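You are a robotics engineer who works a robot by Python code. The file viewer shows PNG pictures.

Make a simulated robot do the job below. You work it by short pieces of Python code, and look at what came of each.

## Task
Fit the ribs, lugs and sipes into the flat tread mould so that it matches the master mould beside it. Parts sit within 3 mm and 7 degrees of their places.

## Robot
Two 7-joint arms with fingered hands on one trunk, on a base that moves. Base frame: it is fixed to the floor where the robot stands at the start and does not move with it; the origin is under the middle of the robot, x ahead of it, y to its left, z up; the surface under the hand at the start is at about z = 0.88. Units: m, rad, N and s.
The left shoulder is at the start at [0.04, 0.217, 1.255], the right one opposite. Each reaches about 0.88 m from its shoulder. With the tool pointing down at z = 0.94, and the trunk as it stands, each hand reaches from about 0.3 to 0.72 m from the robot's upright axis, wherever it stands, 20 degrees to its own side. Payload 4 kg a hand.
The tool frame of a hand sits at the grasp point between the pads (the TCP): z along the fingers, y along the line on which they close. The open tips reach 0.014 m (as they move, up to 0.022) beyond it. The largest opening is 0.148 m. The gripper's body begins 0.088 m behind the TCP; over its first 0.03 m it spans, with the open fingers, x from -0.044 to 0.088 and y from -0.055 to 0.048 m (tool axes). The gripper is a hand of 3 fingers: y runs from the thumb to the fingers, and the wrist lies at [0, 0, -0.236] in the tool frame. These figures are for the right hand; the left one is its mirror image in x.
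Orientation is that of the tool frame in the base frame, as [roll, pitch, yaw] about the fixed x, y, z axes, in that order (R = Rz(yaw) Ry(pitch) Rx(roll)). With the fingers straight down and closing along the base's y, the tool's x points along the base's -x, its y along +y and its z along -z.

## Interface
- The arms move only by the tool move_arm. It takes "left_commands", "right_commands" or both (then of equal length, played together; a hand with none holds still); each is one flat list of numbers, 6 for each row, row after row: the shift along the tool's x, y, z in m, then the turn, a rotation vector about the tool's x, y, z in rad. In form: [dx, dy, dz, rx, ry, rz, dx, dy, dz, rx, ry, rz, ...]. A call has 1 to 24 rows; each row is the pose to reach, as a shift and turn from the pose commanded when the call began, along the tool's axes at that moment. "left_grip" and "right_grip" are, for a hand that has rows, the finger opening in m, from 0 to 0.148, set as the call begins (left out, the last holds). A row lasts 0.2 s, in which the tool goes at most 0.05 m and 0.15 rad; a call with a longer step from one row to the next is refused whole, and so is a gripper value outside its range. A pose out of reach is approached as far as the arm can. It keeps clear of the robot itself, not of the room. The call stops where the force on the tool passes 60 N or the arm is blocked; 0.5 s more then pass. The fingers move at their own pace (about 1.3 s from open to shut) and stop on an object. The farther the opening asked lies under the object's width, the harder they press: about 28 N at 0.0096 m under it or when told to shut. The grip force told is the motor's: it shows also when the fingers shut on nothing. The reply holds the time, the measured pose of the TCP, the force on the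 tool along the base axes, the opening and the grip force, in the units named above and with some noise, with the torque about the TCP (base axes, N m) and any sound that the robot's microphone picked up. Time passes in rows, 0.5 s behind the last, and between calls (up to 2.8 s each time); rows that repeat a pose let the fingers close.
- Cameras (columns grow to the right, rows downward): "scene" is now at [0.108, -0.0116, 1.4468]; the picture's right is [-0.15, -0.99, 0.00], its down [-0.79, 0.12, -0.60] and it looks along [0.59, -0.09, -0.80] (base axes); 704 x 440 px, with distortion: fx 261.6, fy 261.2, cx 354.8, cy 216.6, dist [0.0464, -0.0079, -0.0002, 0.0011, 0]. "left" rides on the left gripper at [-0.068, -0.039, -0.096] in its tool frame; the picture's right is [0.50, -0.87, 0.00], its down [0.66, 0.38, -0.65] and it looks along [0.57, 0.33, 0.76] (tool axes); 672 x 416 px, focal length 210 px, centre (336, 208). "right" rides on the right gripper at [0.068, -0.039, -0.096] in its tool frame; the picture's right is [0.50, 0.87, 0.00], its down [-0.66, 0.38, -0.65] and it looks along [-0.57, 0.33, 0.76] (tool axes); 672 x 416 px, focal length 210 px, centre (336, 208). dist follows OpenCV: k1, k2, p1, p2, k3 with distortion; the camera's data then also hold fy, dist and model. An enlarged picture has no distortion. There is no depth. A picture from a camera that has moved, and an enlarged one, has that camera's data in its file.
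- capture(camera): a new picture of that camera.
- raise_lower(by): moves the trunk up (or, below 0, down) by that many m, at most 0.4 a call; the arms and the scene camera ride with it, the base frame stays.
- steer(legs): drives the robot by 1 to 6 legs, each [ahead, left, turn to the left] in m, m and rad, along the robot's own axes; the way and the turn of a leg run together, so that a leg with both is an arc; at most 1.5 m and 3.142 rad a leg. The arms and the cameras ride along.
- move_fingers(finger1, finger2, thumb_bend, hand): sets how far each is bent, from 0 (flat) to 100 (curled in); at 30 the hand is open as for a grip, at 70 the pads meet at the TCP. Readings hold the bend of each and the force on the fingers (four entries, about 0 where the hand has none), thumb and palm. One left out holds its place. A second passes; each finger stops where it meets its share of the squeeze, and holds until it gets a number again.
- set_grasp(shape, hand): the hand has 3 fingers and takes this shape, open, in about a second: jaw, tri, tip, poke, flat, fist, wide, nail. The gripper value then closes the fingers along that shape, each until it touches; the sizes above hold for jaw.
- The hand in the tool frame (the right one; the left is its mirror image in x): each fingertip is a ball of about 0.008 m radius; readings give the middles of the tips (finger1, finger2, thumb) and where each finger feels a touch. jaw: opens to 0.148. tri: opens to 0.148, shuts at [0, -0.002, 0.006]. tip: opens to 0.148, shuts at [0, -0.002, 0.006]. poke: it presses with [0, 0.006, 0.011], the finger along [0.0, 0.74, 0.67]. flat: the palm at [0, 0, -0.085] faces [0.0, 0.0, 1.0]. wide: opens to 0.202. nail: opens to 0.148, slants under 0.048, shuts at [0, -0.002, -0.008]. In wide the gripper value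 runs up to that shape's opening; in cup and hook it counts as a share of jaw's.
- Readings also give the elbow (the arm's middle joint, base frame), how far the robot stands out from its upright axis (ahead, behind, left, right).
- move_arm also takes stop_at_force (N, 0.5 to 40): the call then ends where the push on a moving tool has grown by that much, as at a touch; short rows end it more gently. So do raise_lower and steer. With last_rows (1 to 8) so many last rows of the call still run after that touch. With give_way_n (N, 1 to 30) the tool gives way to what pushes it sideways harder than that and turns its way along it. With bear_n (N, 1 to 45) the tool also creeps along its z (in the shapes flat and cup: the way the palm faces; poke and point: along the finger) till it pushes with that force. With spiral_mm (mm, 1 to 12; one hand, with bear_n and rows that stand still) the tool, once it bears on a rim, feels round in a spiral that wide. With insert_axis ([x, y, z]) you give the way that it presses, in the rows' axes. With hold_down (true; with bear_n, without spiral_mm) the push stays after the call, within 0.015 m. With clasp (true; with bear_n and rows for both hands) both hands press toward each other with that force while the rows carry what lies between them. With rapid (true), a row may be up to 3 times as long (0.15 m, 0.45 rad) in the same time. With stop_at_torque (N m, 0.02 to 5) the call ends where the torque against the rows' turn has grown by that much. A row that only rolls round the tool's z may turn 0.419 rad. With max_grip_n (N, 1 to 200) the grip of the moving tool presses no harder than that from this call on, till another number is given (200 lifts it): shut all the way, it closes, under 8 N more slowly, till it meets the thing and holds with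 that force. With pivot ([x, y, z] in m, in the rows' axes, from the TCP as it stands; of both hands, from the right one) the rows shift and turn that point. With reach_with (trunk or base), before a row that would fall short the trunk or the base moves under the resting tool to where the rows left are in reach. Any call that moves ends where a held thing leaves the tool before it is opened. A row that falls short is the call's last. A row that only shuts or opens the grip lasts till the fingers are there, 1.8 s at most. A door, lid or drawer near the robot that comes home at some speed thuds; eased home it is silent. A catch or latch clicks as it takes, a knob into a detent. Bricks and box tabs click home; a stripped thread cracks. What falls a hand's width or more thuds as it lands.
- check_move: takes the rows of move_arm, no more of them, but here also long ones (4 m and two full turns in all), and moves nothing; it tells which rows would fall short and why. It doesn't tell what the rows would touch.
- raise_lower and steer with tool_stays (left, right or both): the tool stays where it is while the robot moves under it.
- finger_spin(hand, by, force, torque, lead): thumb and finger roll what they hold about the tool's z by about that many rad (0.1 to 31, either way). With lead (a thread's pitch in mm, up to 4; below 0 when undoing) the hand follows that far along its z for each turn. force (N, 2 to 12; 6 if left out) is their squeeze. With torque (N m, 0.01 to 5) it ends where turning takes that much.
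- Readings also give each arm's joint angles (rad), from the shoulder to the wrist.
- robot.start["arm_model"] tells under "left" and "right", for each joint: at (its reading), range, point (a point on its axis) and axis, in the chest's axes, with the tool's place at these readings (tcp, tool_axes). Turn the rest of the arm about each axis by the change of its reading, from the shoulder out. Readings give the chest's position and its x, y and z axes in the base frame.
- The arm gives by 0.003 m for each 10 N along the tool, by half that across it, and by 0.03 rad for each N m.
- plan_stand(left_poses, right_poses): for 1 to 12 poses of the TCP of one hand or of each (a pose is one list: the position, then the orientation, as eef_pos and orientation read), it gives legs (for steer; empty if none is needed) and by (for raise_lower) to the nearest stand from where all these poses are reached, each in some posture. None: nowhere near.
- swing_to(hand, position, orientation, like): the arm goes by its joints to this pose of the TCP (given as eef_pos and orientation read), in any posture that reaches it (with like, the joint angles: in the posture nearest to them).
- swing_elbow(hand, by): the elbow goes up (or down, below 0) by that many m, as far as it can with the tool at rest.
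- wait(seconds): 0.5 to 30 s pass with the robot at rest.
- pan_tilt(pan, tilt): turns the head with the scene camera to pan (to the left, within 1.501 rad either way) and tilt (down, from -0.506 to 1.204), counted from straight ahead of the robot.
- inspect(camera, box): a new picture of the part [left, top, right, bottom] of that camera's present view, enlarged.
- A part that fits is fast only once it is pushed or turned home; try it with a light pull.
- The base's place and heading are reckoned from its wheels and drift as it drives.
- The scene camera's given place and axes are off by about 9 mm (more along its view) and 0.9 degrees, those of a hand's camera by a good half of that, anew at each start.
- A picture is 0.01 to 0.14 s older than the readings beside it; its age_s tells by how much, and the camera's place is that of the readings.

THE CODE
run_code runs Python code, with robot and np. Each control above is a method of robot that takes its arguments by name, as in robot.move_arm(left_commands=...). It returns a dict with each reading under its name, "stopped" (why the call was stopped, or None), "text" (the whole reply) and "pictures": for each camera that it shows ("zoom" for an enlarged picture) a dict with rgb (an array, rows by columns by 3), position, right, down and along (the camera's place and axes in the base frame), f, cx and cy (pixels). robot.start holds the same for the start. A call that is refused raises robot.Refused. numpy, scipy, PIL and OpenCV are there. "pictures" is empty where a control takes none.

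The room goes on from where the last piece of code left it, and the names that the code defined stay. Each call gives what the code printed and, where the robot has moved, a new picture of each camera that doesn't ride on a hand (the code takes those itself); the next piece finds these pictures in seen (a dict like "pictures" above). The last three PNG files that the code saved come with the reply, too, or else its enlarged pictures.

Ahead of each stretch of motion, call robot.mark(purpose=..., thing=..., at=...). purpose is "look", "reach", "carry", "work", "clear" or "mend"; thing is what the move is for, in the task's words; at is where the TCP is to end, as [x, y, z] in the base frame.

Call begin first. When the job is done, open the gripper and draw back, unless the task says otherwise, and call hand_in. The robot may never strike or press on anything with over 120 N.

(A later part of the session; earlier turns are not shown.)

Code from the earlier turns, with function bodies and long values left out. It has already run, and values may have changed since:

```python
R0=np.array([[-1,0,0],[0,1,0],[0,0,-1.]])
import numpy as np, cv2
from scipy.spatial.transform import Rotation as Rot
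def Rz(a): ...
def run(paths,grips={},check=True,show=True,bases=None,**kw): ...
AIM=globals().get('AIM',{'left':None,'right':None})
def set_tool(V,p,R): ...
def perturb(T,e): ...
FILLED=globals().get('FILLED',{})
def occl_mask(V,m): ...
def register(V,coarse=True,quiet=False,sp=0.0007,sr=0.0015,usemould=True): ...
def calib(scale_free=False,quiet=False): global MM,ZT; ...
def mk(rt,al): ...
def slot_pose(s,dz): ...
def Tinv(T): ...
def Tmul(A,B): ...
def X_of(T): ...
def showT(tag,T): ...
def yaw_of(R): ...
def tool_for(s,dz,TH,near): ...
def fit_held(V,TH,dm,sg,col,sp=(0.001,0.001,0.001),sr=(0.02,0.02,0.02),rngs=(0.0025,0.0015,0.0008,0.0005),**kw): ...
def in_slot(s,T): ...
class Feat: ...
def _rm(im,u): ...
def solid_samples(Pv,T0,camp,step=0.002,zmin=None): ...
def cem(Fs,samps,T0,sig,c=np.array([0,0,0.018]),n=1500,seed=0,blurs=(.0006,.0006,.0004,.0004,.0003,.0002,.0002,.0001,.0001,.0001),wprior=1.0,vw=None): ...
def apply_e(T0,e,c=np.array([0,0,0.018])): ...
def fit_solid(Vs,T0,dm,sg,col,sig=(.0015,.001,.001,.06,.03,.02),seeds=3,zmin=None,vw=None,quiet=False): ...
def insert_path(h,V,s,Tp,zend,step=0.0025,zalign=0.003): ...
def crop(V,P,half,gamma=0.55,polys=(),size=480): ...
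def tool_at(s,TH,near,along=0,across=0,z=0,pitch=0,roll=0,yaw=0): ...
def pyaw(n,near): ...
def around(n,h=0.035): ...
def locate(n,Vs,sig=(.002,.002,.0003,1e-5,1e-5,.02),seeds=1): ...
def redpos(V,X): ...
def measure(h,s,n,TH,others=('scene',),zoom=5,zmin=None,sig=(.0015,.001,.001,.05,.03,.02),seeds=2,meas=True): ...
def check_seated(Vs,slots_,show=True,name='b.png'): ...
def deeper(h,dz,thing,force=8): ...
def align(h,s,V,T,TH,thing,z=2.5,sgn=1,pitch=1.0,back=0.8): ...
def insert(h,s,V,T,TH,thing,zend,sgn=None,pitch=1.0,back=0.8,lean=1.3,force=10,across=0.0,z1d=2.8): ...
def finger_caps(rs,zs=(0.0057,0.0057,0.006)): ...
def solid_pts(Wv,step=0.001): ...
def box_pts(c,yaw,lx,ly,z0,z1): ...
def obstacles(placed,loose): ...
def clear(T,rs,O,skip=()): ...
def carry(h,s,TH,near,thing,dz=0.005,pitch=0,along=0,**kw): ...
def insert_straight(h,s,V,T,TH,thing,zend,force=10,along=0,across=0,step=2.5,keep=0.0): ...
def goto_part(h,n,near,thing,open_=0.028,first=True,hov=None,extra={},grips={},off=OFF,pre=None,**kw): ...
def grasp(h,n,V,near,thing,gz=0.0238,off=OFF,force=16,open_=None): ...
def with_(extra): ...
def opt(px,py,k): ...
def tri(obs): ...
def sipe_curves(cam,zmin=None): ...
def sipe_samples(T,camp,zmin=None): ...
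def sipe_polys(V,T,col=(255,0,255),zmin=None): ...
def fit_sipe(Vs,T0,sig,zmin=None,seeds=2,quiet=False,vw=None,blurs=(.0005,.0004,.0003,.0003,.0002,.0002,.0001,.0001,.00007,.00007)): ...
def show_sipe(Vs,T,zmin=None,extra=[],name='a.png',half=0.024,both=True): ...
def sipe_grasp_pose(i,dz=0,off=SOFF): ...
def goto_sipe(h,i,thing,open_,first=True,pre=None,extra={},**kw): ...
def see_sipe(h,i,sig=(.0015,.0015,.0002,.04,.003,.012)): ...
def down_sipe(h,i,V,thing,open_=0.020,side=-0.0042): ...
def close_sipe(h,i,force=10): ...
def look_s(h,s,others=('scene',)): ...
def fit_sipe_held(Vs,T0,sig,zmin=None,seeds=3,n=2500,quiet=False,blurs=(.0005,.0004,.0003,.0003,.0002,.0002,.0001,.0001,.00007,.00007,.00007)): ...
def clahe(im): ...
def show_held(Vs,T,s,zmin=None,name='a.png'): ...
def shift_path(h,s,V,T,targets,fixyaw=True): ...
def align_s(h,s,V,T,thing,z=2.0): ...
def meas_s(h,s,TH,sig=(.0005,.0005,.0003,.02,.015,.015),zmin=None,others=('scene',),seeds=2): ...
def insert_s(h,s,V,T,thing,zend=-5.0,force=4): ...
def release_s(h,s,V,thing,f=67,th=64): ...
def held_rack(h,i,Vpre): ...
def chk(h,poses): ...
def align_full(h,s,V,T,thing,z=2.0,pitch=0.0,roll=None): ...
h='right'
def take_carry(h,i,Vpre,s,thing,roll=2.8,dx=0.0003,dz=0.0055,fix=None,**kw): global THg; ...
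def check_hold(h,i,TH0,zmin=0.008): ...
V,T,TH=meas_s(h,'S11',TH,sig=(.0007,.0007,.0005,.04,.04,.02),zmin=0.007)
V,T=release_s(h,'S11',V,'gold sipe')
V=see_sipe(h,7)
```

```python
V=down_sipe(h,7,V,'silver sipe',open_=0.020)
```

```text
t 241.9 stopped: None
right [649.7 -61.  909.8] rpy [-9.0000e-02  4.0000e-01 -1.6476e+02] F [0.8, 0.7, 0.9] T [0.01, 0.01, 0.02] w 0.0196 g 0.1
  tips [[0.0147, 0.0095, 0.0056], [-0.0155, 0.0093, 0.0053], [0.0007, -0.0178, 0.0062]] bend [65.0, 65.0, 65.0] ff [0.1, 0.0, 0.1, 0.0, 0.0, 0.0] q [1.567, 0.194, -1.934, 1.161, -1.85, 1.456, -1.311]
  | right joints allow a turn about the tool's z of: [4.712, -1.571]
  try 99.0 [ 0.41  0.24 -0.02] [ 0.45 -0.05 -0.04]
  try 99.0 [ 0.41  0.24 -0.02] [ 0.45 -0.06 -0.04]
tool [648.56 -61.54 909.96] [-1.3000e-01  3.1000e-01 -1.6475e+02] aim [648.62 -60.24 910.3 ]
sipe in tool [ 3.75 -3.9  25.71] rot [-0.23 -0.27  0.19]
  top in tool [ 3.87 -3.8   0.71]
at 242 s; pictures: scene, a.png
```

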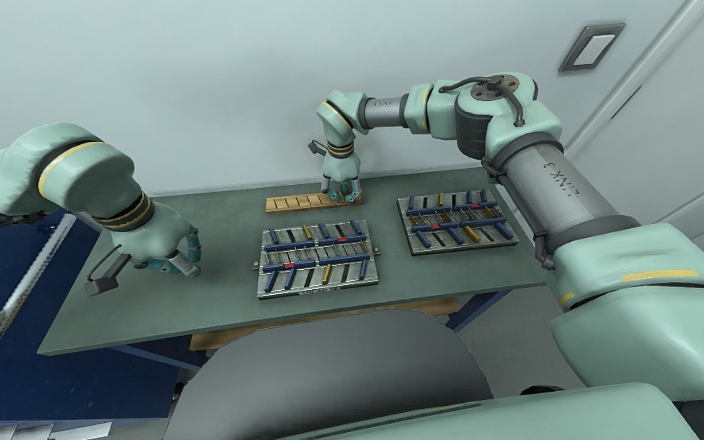

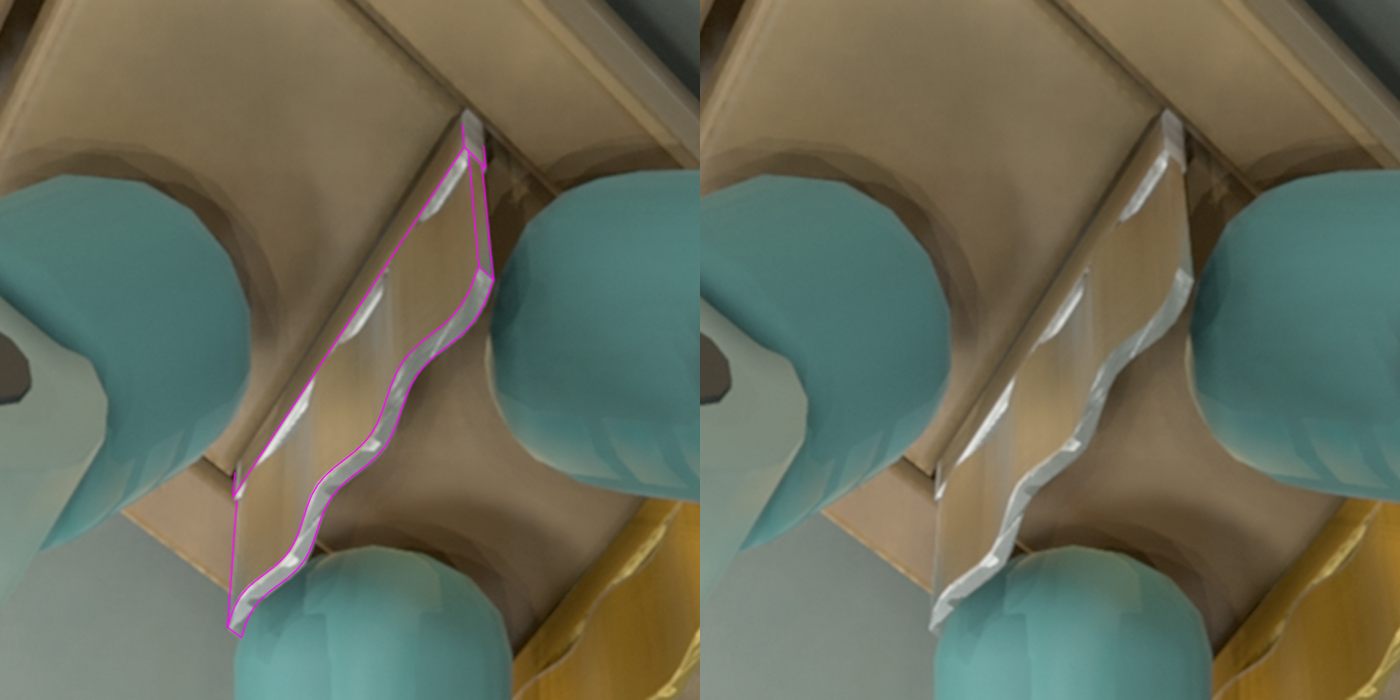

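```python
def take_carry(h,i,Vpre,s,thing,roll=2.5,dx=0.0,dz=0.006,fix=None,**kw):
    p,R=Vpre.tool; THp=Vpre.TH[0].copy(); AIM[h]=Vpre.tool; n=2
    if fix is not None:
        p=p+R@(np.array(fix)*1e-3); THp=THp-np.array(fix)*1e-3*0.8; n=4
    robot.mark(purpose='reach',thing=thing,at=list(p))
    r=run({h:[(p,R)]*n},{h:0.0},max_grip_n=10); print('  touch',r.get(h+'_touch'))
    global THg
    THg=TH=(np.array([THp[0]+dx,-0.0025,THp[2]-0.0004]),Rot.from_rotvec([-np.radians(roll),0,0]).as_matrix()@R0)
    assert r[h+'_finger forces'][4]>5 and np.linalg.norm(r[h+'_wrist_force'])<3.5 and r[h+'_width']<0.0055,'hold?'
    V2,THm=check_hold(h,i,TH)
    assert np.linalg.norm(THm[0]-TH[0])<0.0018,'hold off'
    TH=((TH[0]+THm[0])/2,TH[1])
    a=dict(up=0.03,h0=0.03,h1=0.025,dz=dz,down=0.02); a.update(kw)
    r=carry(h,s,TH,196,thing,**a)
    return meas_s(h,s,TH,sig=(.001,.0008,.0007,.05,.03,.03))
Vpre=V
V,T,TH=take_carry(h,7,V,'S10','silver sipe',fix=(0.2,-1.1,0.0))
```

```text
t 243.2 stopped: None
right [649.4 -60.2 909.5] rpy [-9.0000e-02  4.0000e-01 -1.6476e+02] F [-0.7, -0.1, -0.8] T [0.01, 0.03, -0.02] w 0.0015 g 10.2
  tips [[0.0064, 0.0046, 0.005], [-0.0053, 0.0048, 0.0062], [0.0, -0.0089, 0.0049]] bend [70.0, 70.0, 69.0] ff [7.3, 7.9, 0.1, 0.1, 9.0, 0.0] q [1.566, 0.19, -1.932, 1.154, -1.848, 1.456, -1.314]
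  | right joints allow a turn about the tool's z of: [4.712, -1.571]
  touch [[0.0042, 0.0009, 0.0061], [-0.0031, 0.0004, 0.0065], [0.0001, -0.0039, 0.0055]]
  try 131.8 [0.76 0.85 0.39] [-2.12  0.68  0.02]
  try 131.8 [0.77 0.86 0.38] [-2.12  0.68  0.02]
TH [ 3.06 -2.4  24.9 ] rot [0.38 0.68 0.03]
rows 10 turn 1
t 245.6 stopped: None
right [474.7 -71.  932.7] rpy [  -2.21    0.   -163.73] F [0.4, 0.1, 0.1] T [0.01, -0.03, -0.03] w 0.0011 g 10.3
  tips [[0.0067, 0.0025, 0.0049], [-0.0054, 0.003, 0.0065], [-0.0003, -0.0104, 0.0057]] bend [70.0, 71.0, 69.0] ff [9.1, 10.2, 0.1, 0.0, 11.8, 0.1] q [1.623, 0.436, -1.908, 2.002, -2.073, 1.452, -0.703]
  | right joints allow a turn about the tool's z of: [4.363, -2.443]
reg right n 120 med 0.139 corr [-0.2 -0.2  0.1  0.1 -0.1 -0.1] tool [474.3  -71.44 933.3 ] [-2.2800e+00 -1.0000e-02 -1.6374e+02]
reg scene n 167 med 0.210 corr [ 0.   0.1 -0.  -0.2 -0.1  0.2] tool [ 166.95  -11.04 1440.95] 
  try 261.8 [ 0.26 -0.26  0.74] [-0.    0.66  0.36]
  try 261.8 [ 0.26 -0.26  0.74] [-0.    0.67  0.36]
against slot S10 along/across/up mm [-0.09 -0.23  7.6 ] roll/pitch/yaw [-0.21 -0.66  0.64]
TH [ 3.3  -2.75 24.38] rot [2.5  0.66 0.37]
at 246 s; pictures: scene, a.png
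```

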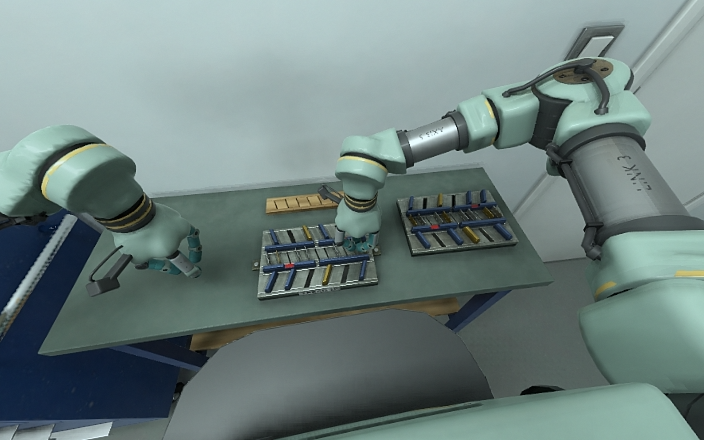

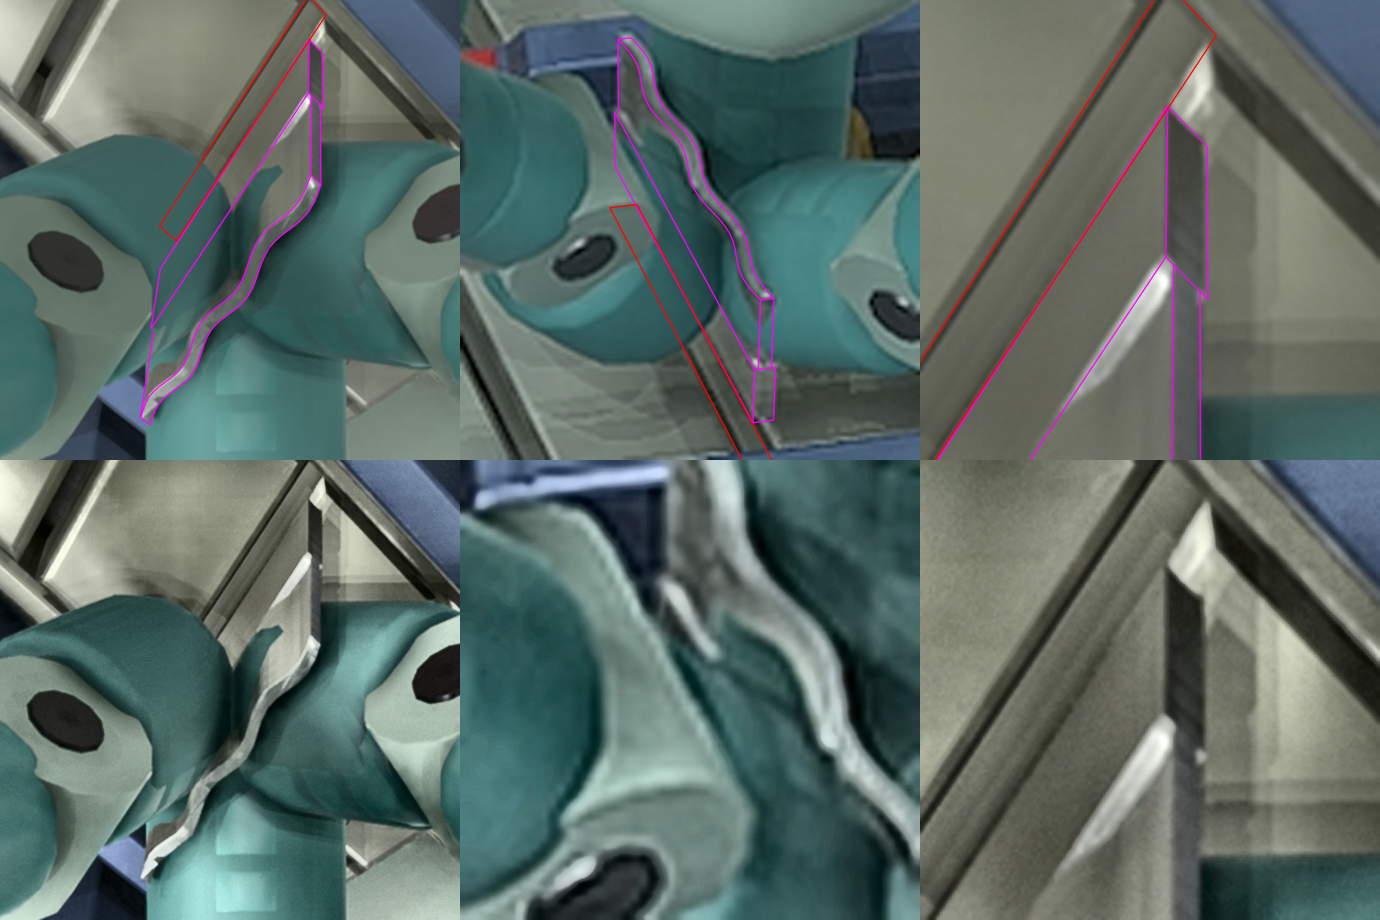

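```python
r=align_s(h,'S10',V,T,'silver sipe',z=2.2)
V,T,TH=meas_s(h,'S10',TH)
q,rv=in_slot('S10',T)
if np.abs(q[:2]).max()<0.0008 and np.abs(rv).max()<1.6:
    r=insert_s(h,'S10',V,T,'silver sipe',zend=-3.8); FILLED['S10']='k7'
    V,T,TH=meas_s(h,'S10',TH,sig=(.0007,.0007,.0005,.04,.04,.02),zmin=0.007)
```

```text
against slot S10 along/across/up mm [-0.09 -0.23  7.6 ] roll/pitch/yaw [-0.21 -0.66  0.64]
against slot S10 along/across/up mm [-0.09 -0.23  7.6 ] roll/pitch/yaw [-0.21 -0.66  0.64]
t 246.6 stopped: None
right [475.  -70.7 926.6] rpy [-2.2100e+00 -6.0000e-02 -1.6482e+02] F [0.3, 0.6, 0.2] T [0.05, -0.02, 0.01] w 0.0006 g 9.6
  | right joints allow a turn about the tool's z of: [4.363, -2.443]
reg right n 100 med 0.117 corr [-0.2  0.  -0.3  0.   0.1 -0.2] tool [474.37 -70.28 927.22] [-2.2100e+00 -1.3000e-01 -1.6477e+02]
reg scene n 157 med 0.191 corr [ 0.  -0.  -0.  -0.4 -0.1  0.3] tool [ 166.62  -11.13 1440.97] 
  try 258.3 [-0.04 -0.12 -0.1 ] [ 0.29 -0.52  0.24]
  try 258.2 [-0.04 -0.12 -0.08] [ 0.3  -0.54  0.23]
against slot S10 along/across/up mm [0.17 0.78 1.41] roll/pitch/yaw [-0.58 -0.   -0.15]
TH [ 3.16 -2.76 24.48] rot [2.79 0.13 0.6 ]
against slot S10 along/across/up mm [0.17 0.78 1.41] roll/pitch/yaw [-0.58 -0.   -0.15]
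against slot S10 along/across/up mm [0.17 0.78 1.41] roll/pitch/yaw [-0.58 -0.   -0.15]
against slot S10 along/across/up mm [0.17 0.78 1.41] roll/pitch/yaw [-0.58 -0.   -0.15]
t 247.6 stopped: None
right [475.1 -70.9 921.9] rpy [-2.330e+00 -6.000e-02 -1.647e+02] F [0.5, -0.4, -0.6] T [0.0, 0.04, 0.04] w 0.0016 g 9.8
  tips [[0.007, 0.0041, 0.0052], [-0.0062, 0.0031, 0.0046], [-0.0003, -0.0104, 0.0057]] bend [70.0, 71.0, 69.0] ff [9.3, 10.7, 0.0, 0.0, 13.1, 0.1] q [1.599, 0.433, -1.918, 1.991, -2.094, 1.442, -0.682]
  | right joints allow a turn about the tool's z of: [4.363, -2.443]
  touch [[0.004, -0.0005, 0.005], [-0.0041, -0.0013, 0.0052], [0.0, -0.0046, 0.006]]
reg right n 95 med 0.127 corr [-0.4 -0.5 -0.7 -0.2  0.1 -0.2] tool [474.09 -71.3  921.52] [-2.2900e+00 -1.6000e-01 -1.6468e+02]
reg scene n 154 med 0.213 corr [ 0.   0.   0.  -0.3 -0.1  0. ] tool [ 166.63  -11.08 1441.  ] 
  try 233.2 [ 0.15 -0.08 -0.1 ] [ 0.54 -0.34 -0.15]
  try 233.2 [ 0.16 -0.07 -0.1 ] [ 0.53 -0.35 -0.15]
against slot S10 along/across/up mm [-0.66 -0.18 -4.37] roll/pitch/yaw [-1.04  0.36 -0.22]
TH [ 2.89 -2.64 24.57] rot [ 3.33 -0.2   0.44]
at 248 s; pictures: scene, a.png
```

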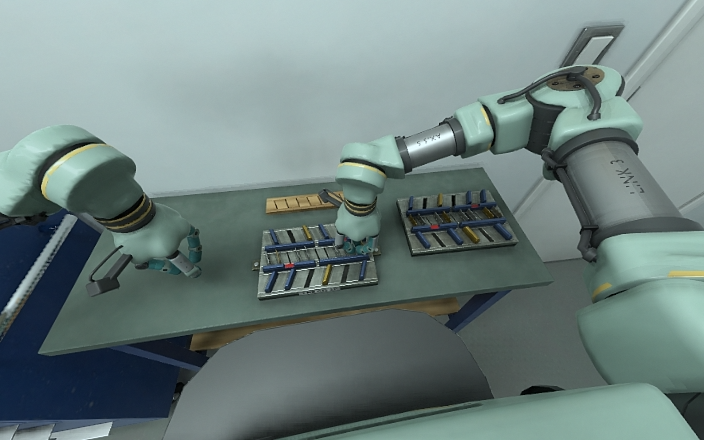

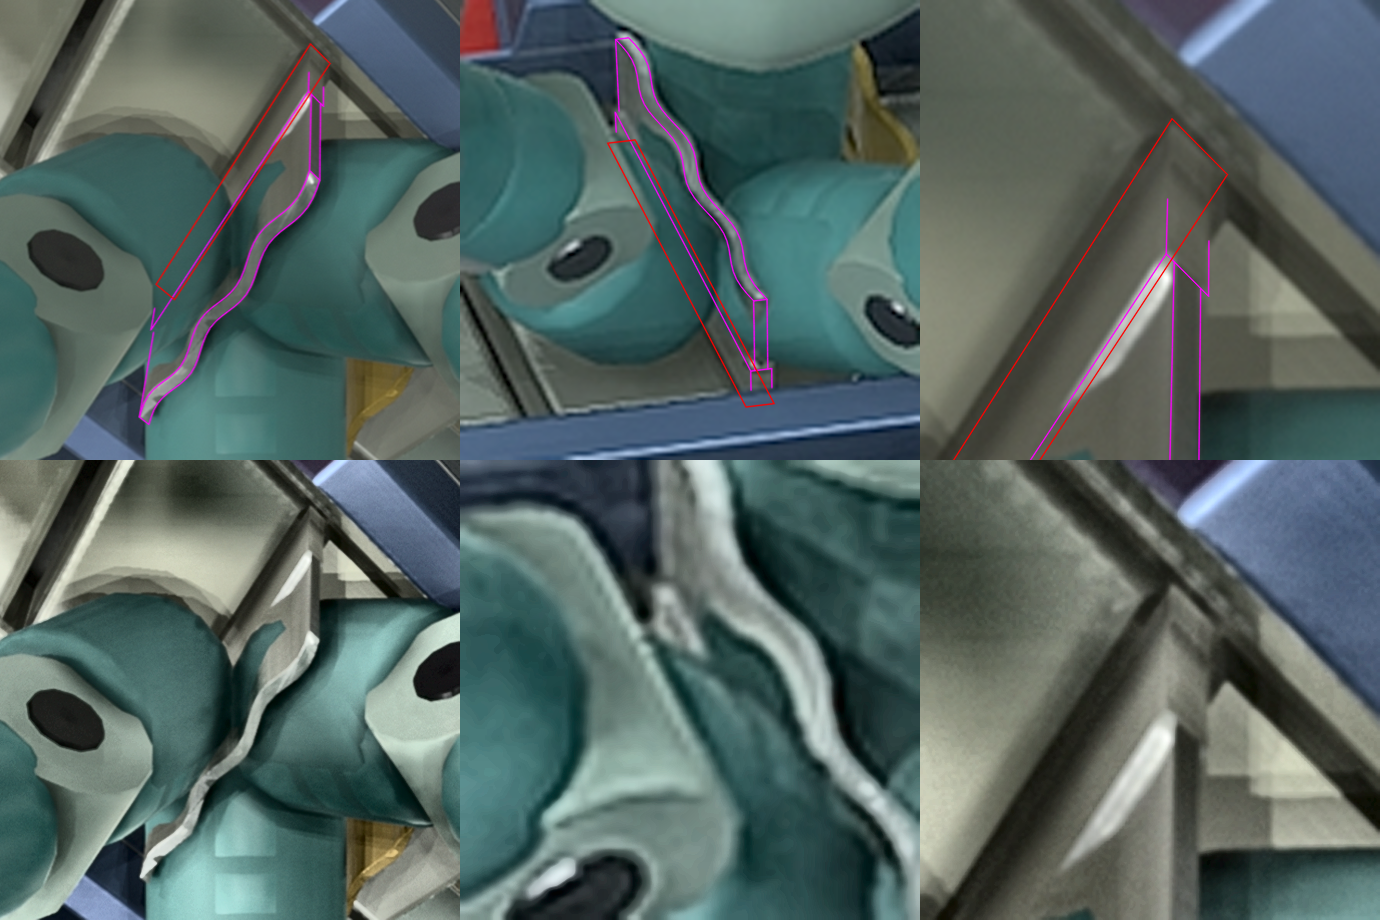

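```python
V,T=release_s(h,'S10',V,'silver sipe',f=67.5)
```

```text
t 249.0 stopped: None
right [472.8 -72.  921.6] rpy [  -2.21    0.   -164.7 ] F [-1.1, 0.0, 1.5] T [0.01, 0.0, 0.0] w 0.0126 g 0.9
  tips [[0.0114, 0.0059, 0.0049], [-0.0097, 0.0056, 0.0048], [0.0004, -0.0183, 0.0067]] bend [68.0, 68.0, 65.0] ff [1.4, 0.1, 0.0, 0.0, 0.0, 0.0] q [1.599, 0.433, -1.918, 1.993, -2.094, 1.442, -0.681]
  touch [[0.0245, 0.0134, 0.0024], None, None]
reg right n 91 med 0.123 corr [ 0.7  0.  -0.5 -0.1 -0.  -0.9] tool [474.15 -71.4  921.68] [-2.2300e+00 -1.0000e-01 -1.6473e+02]
reg scene n 153 med 0.218 corr [ 0.   0.1 -0.2  0.2 -0.  -0.5] tool [ 166.61  -11.11 1440.79] 
  try 232.3 [-0.46  1.17 -1.2 ] [-4.16  0.27 -0.47]
  try 232.3 [-0.45  1.17 -1.2 ] [-4.19  0.33 -0.48]
against slot S10 along/across/up mm [-0.56 -0.28 -9.15] roll/pitch/yaw [-4.16  0.27 -0.47]
at 249 s; pictures: scene, a.png
```

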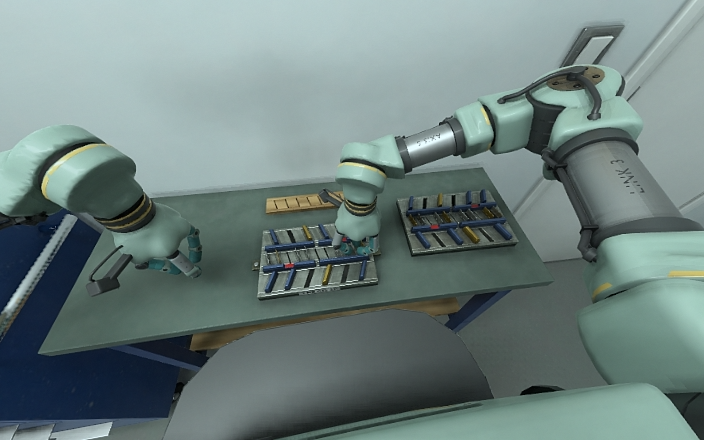

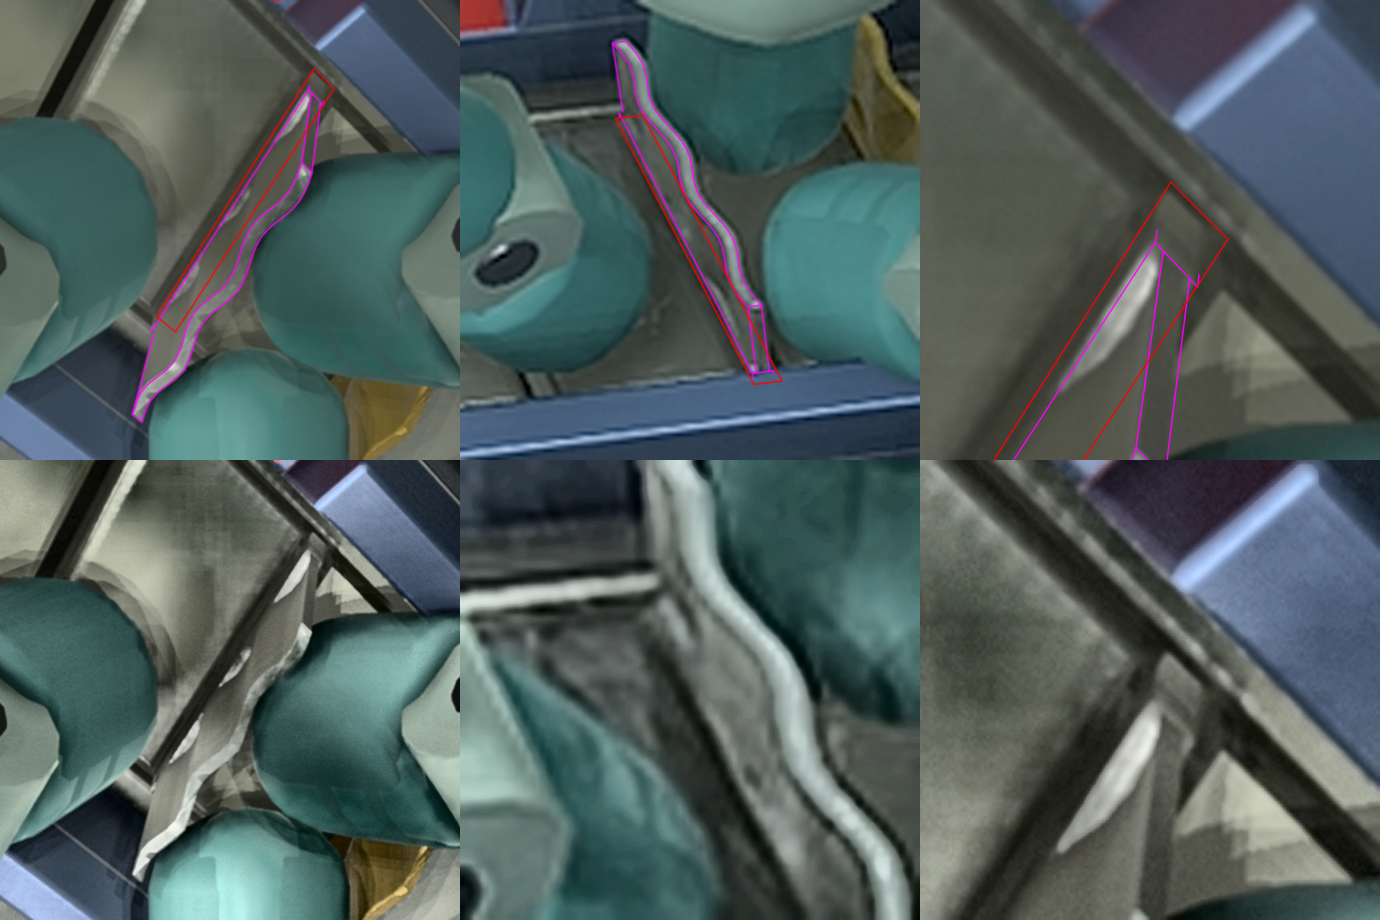

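```python
r=goto_sipe(h,8,'gold sipe',None,first=False,up=0.018,v=0.035)
V=see_sipe(h,8)
```

```text
rows 9
t 251.7 stopped: None
right [648.2 -89.8 931.6] rpy [-3.0000e-02  1.7000e-01 -1.6413e+02] F [1.0, 0.0, -0.3] T [0.04, -0.03, -0.01] w 0.0131 g 0.1
  tips [[0.0116, 0.0075, 0.0058], [-0.0118, 0.0068, 0.0066], [-0.0007, -0.0191, 0.0055]] bend [67.0, 67.0, 64.0] ff [0.0, 0.0, 0.1, 0.1, 0.0, 0.1] q [1.609, 0.269, -1.93, 1.229, -1.847, 1.48, -1.346]
  | right joints allow a turn about the tool's z of: [4.712, -1.571]
  try 104.9 [ 0.92  0.09 -0.06] [ 0.02 -0.08  0.12]
  try 104.9 [ 0.92  0.09 -0.06] [ 0.02 -0.08  0.12]
tool [647.06 -90.   931.46] [-6.0000e-02  2.2000e-01 -1.6426e+02] aim [648.07 -90.21 932.26]
sipe in tool [ 4.24 -2.19 47.28] rot [ 0.02 -0.16 -0.07]
  top in tool [ 4.31 -2.2  22.28]
at 252 s; pictures: scene, a.png
```

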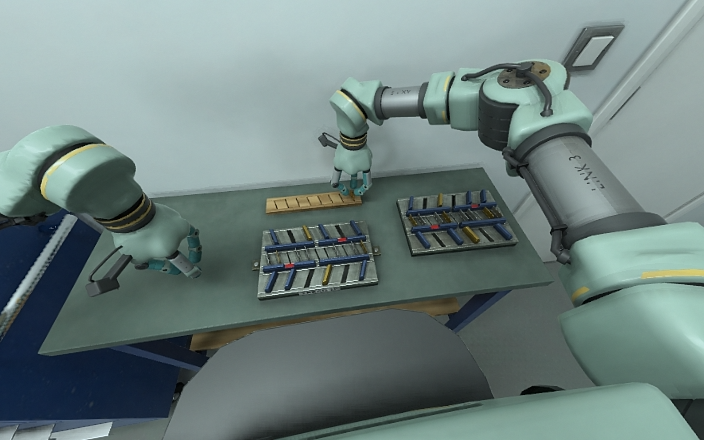

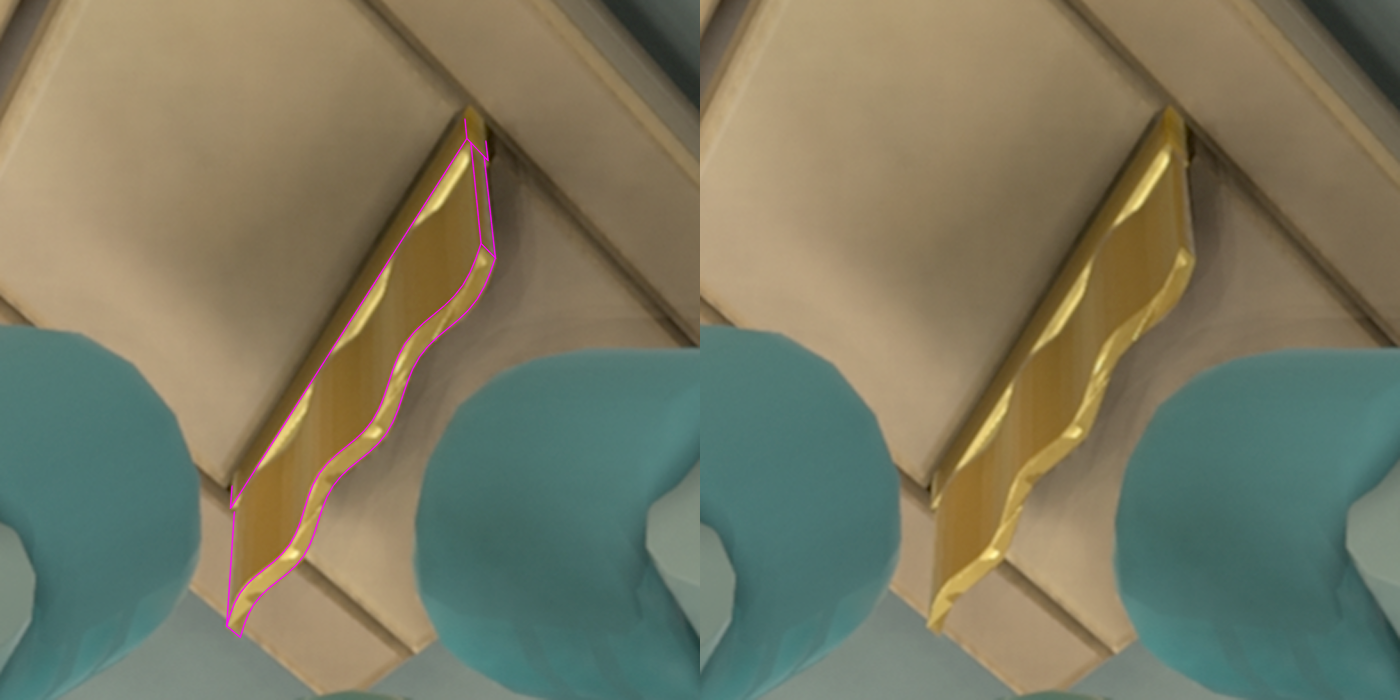

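```python
V=down_sipe(h,8,V,'gold sipe',open_=0.020)
```

```text
t 253.1 stopped: None
right [649.  -90.5 911.2] rpy [-3.0000e-02  6.0000e-02 -1.6413e+02] F [-0.5, 0.1, 0.0] T [-0.01, -0.01, 0.0] w 0.0202 g 0.1
  tips [[0.0151, 0.0096, 0.0056], [-0.016, 0.0094, 0.0054], [-0.0003, -0.0173, 0.0068]] bend [65.0, 65.0, 64.0] ff [0.0, 0.1, 0.0, 0.0, 0.1, 0.0] q [1.571, 0.257, -1.936, 1.197, -1.854, 1.452, -1.347]
  | right joints allow a turn about the tool's z of: [4.712, -1.571]
  try 81.3 [ 0.27 -0.53 -0.03] [ 0.05 -0.1  -0.13]
  try 81.3 [ 0.26 -0.53 -0.04] [ 0.05 -0.08 -0.13]
tool [648.86 -89.73 911.44] [-6.0000e-02  9.0000e-02 -1.6401e+02] aim [648.07 -90.21 910.26]
sipe in tool [ 2.58 -2.42 27.22] rot [-0.01 -0.02 -0.32]
  top in tool [ 2.58 -2.42  2.22]
at 253 s; pictures: scene, a.png
```

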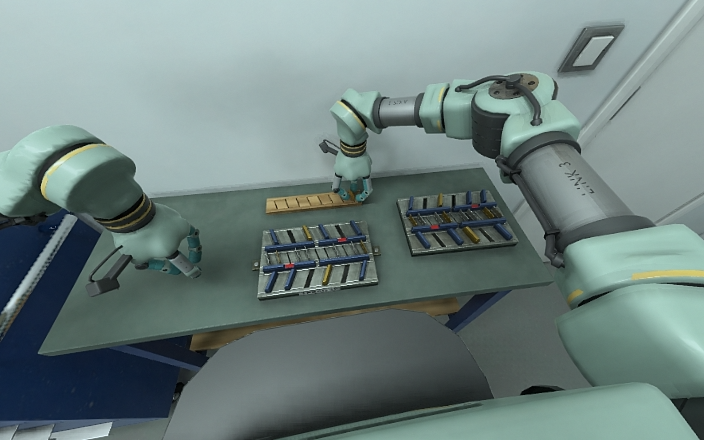

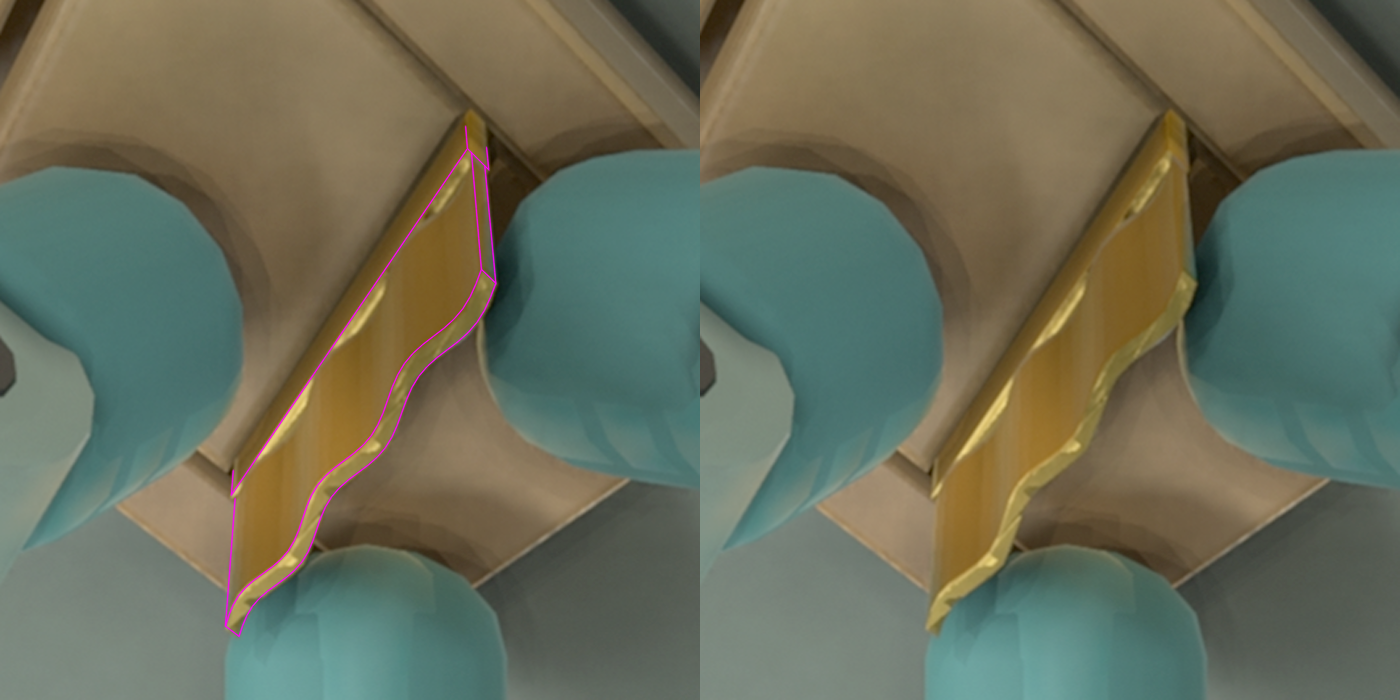

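```python
Vpre=V
V,T,TH=take_carry(h,8,V,'S7','gold sipe',fix=(-1.0,-0.2,1.2),roll=2.8,dz=0.0055)
```

```text
t 254.5 stopped: None
right [646.4 -90.  909.5] rpy [-3.0000e-02  6.0000e-02 -1.6407e+02] F [-0.4, 0.1, 0.3] T [0.0, 0.01, 0.02] w 0.0009 g 10.0
  tips [[0.0061, 0.0043, 0.0062], [-0.0053, 0.0043, 0.0054], [0.0001, -0.0093, 0.0058]] bend [70.0, 70.0, 70.0] ff [9.6, 9.0, 0.0, 0.0, 10.3, 0.1] q [1.567, 0.26, -1.937, 1.204, -1.857, 1.449, -1.34]
  | right joints allow a turn about the tool's z of: [4.712, -1.571]
  touch [[0.0029, 0.0015, 0.0054], [-0.002, 0.0007, 0.0045], [0.0, -0.0043, 0.0065]]
  try 125.7 [0.48 0.92 0.53] [-0.23  0.16 -0.3 ]
  try 125.7 [0.48 0.92 0.52] [-0.22  0.15 -0.3 ]
TH [ 2.95 -1.69 25.29] rot [ 2.57  0.17 -0.3 ]
rows 10 turn 0
t 257.0 stopped: None
right [474.7  -4.3 931.4] rpy [  -2.84   -0.34 -164.13] F [-0.2, 0.3, 0.3] T [0.01, 0.01, -0.01] w 0.0014 g 9.7
  tips [[0.0057, 0.0033, 0.0062], [-0.0053, 0.0043, 0.0054], [-0.0003, -0.0099, 0.0062]] bend [71.0, 70.0, 69.0] ff [9.9, 9.5, 0.0, 0.0, 11.4, 0.0] q [1.611, 0.257, -1.888, 1.881, -2.033, 1.445, -0.639]
  | right joints allow a turn about the tool's z of: [4.189, -2.443]
reg right n 105 med 0.120 corr [ 0.8 -0.1 -0.1  0.1 -0.2  0.1] tool [475.8   -4.41 932.33] [  -2.77   -0.31 -164.13]
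reg scene n 127 med 0.193 corr [ 0.   0.1 -0.1  0.  -0.  -0.4] tool [ 166.9   -10.82 1440.92] 
  try 257.1 [ 0.06 -0.21  0.49] [0.15 0.14 0.46]
  try 257.1 [ 0.06 -0.22  0.49] [0.16 0.14 0.47]
against slot S7 along/across/up mm [0.25 0.5  5.92] roll/pitch/yaw [-0.18  0.17  0.35]
TH [ 3.15 -2.28 25.09] rot [2.95 0.13 0.47]
at 257 s; pictures: scene, a.png
```

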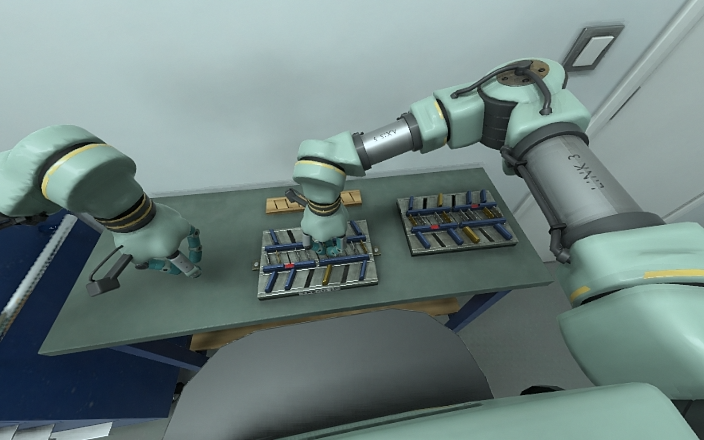

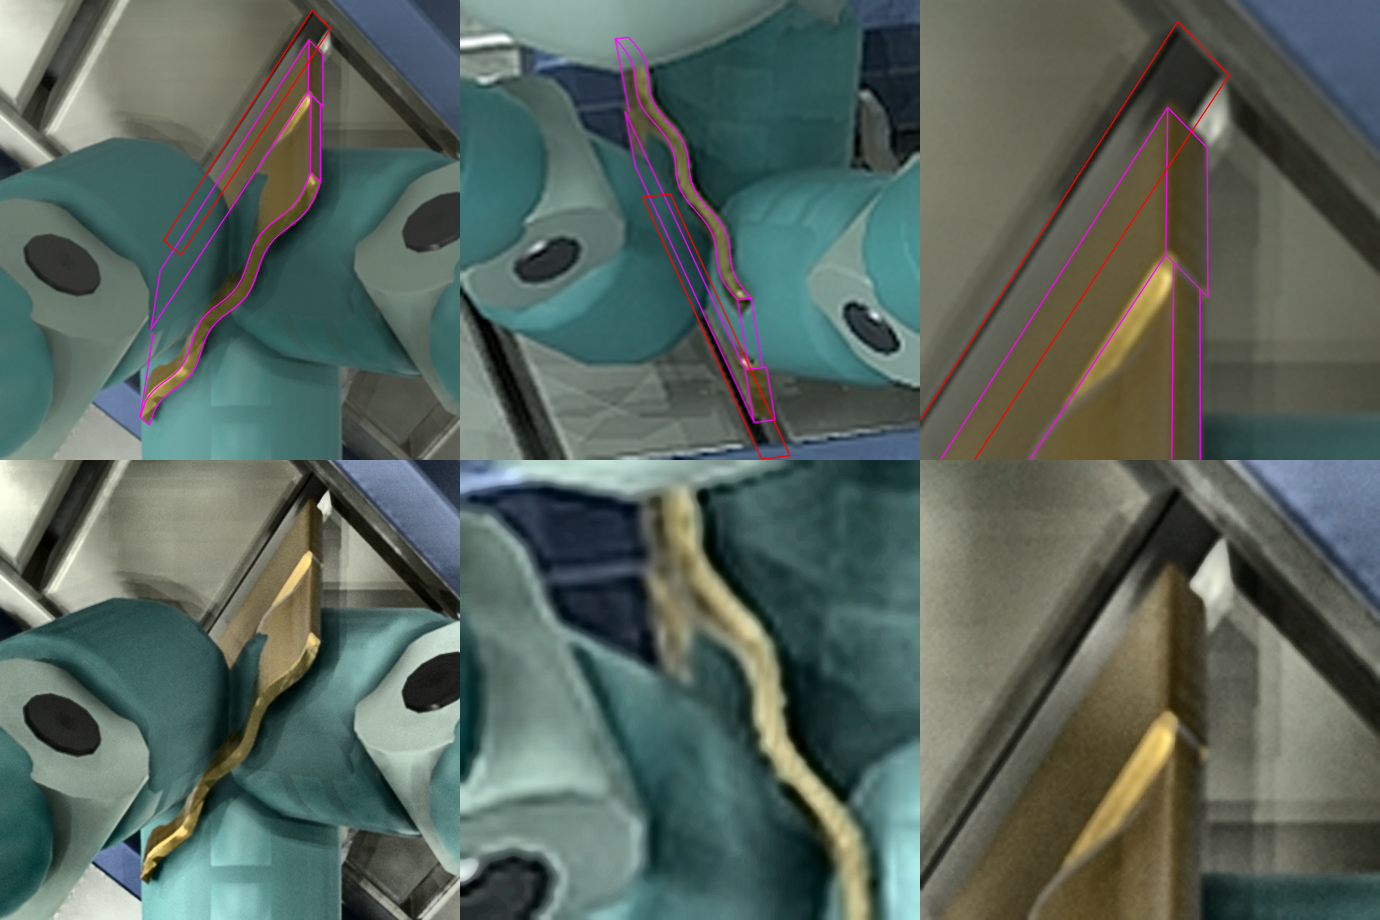

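```python
r=align_s(h,'S7',V,T,'gold sipe',z=2.2)
V,T,TH=meas_s(h,'S7',TH)
q,rv=in_slot('S7',T)
if np.abs(q[:2]).max()<0.0008 and np.abs(rv).max()<1.6:
    r=insert_s(h,'S7',V,T,'gold sipe',zend=-4.2); FILLED['S7']='k8'
    V,T,TH=meas_s(h,'S7',TH,sig=(.0007,.0007,.0005,.04,.04,.02),zmin=0.007)
```

```text
against slot S7 along/across/up mm [0.25 0.5  5.92] roll/pitch/yaw [-0.18  0.17  0.35]
against slot S7 along/across/up mm [0.25 0.5  5.92] roll/pitch/yaw [-0.18  0.17  0.35]
t 257.8 stopped: None
right [475.7  -5.1 928.9] rpy [  -2.84   -0.34 -164.13] F [0.3, -0.1, 0.4] T [-0.04, -0.03, 0.02] w 0.0014 g 10.1
  | right joints allow a turn about the tool's z of: [4.189, -2.443]
reg right n 111 med 0.118 corr [ 0.6 -0.   0.2 -0.2 -0.3 -0.3] tool [476.49  -5.03 928.75] [  -2.8    -0.32 -164.15]
reg scene n 128 med 0.216 corr [-0.   0.1 -0.1  0.1 -0.  -0.4] tool [ 166.67  -10.6  1440.91] 
  try 258.4 [-0.14 -0.12  0.15] [ 0.02 -0.23 -0.15]
  try 258.4 [-0.15 -0.12  0.16] [ 0.01 -0.2  -0.14]
against slot S7 along/across/up mm [ 0.8  -0.16  2.48] roll/pitch/yaw [-0.17  0.4   0.18]
TH [ 3.2  -2.4  24.95] rot [ 2.97 -0.1   0.31]
against slot S7 along/across/up mm [ 0.8  -0.16  2.48] roll/pitch/yaw [-0.17  0.4   0.18]
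at 258 s; pictures: scene, a.png
```

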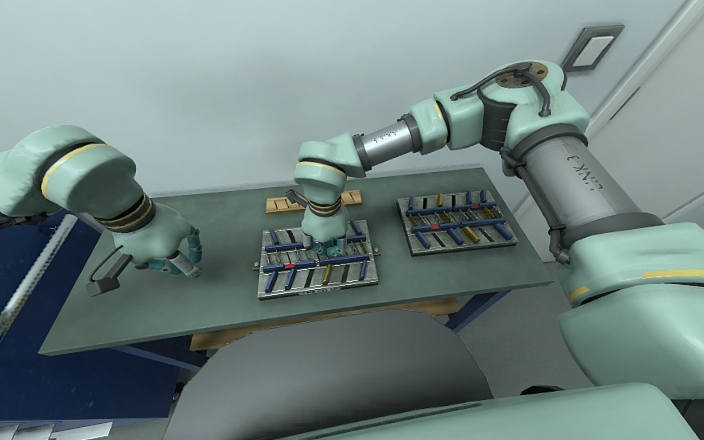

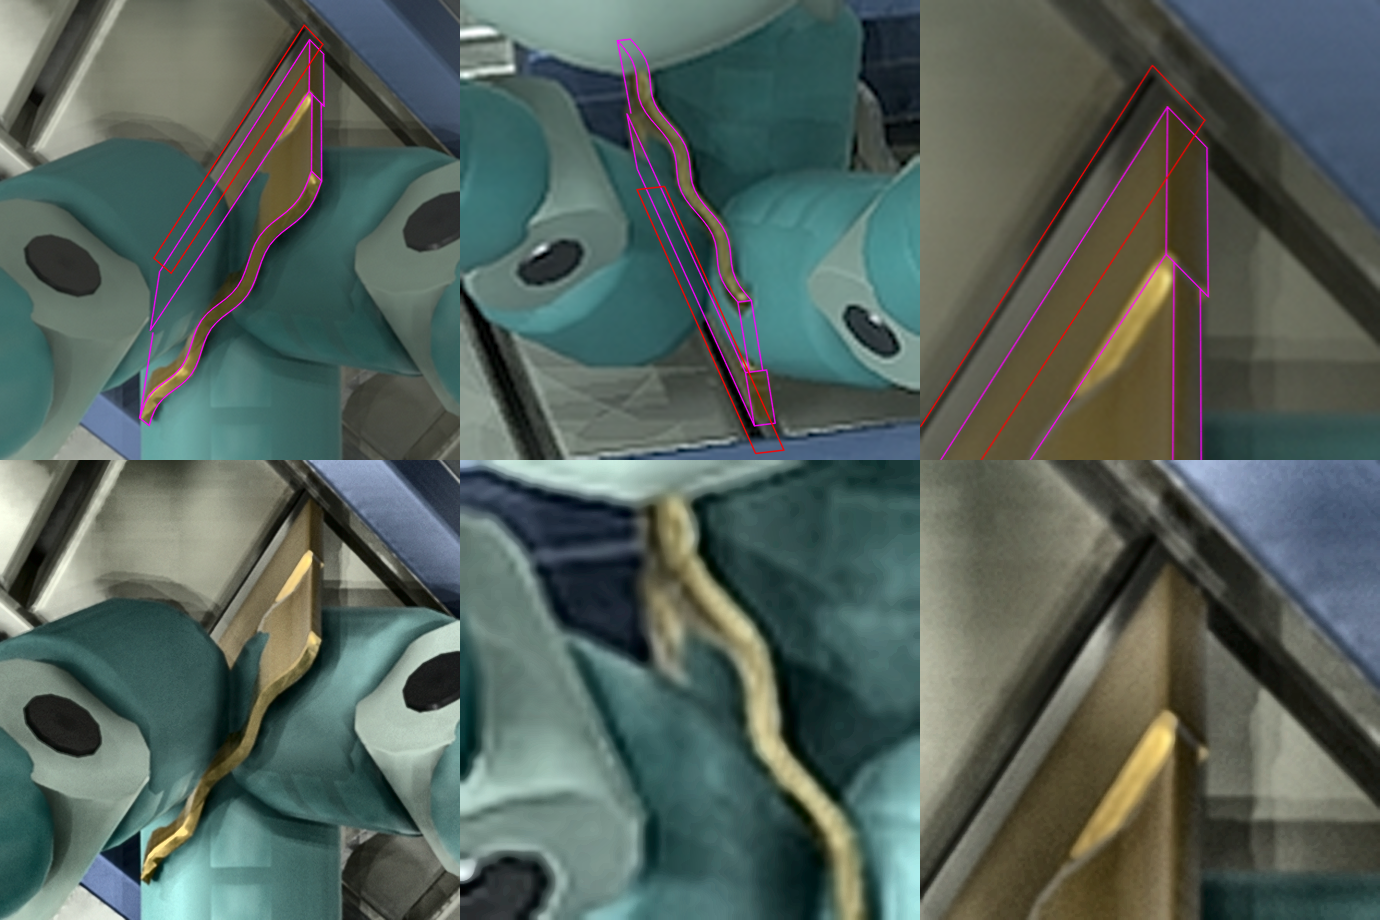

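```python
path=shift_path(h,'S7',V,T,[(-0.1,0,z) for z in (1.4,-0.4,-2.3,-4.2)])
robot.mark(purpose='carry',thing='gold sipe',at=list(path[-1][0]))
r=run({h:path},stop_at_force=4); FILLED['S7']='k8'
V,T,TH=meas_s(h,'S7',TH,sig=(.0007,.0007,.0005,.04,.04,.02),zmin=0.007)
```

```text
against slot S7 along/across/up mm [ 0.8  -0.16  2.48] roll/pitch/yaw [-0.17  0.4   0.18]
t 259.1 stopped: None
right [475.1  -5.  921.6] rpy [  -2.84   -0.34 -164.19] F [-0.3, -1.2, -0.3] T [0.0, -0.02, -0.05] w 0.0016 g 9.7
  tips [[0.0057, 0.0033, 0.0062], [-0.0054, 0.0026, 0.0052], [-0.0003, -0.0099, 0.0062]] bend [71.0, 71.0, 69.0] ff [10.3, 9.6, 0.0, 0.0, 12.4, 0.0] q [1.59, 0.257, -1.899, 1.876, -2.051, 1.433, -0.63]
  | right joints allow a turn about the tool's z of: [4.189, -2.443]
reg right n 102 med 0.122 corr [-0.4 -0.1  0.1 -0.  -0.5  0.3] tool [474.77  -5.01 921.54] [  -2.77   -0.37 -164.19]
reg scene n 114 med 0.186 corr [-0.1  0.1 -0.1  0.3  0.1 -0.8] tool [ 166.65  -10.67 1440.86] 
  try 202.3 [ 0.02 -0.09 -0.01] [-0.16  0.33 -0.73]
  try 202.3 [ 0.03 -0.09 -0.  ] [-0.17  0.32 -0.74]
against slot S7 along/across/up mm [-0.78  0.46 -4.74] roll/pitch/yaw [-0.04  0.13 -0.59]
TH [ 3.29 -2.55 24.97] rot [ 2.81  0.25 -0.41]
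at 259 s; pictures: scene, a.png
```

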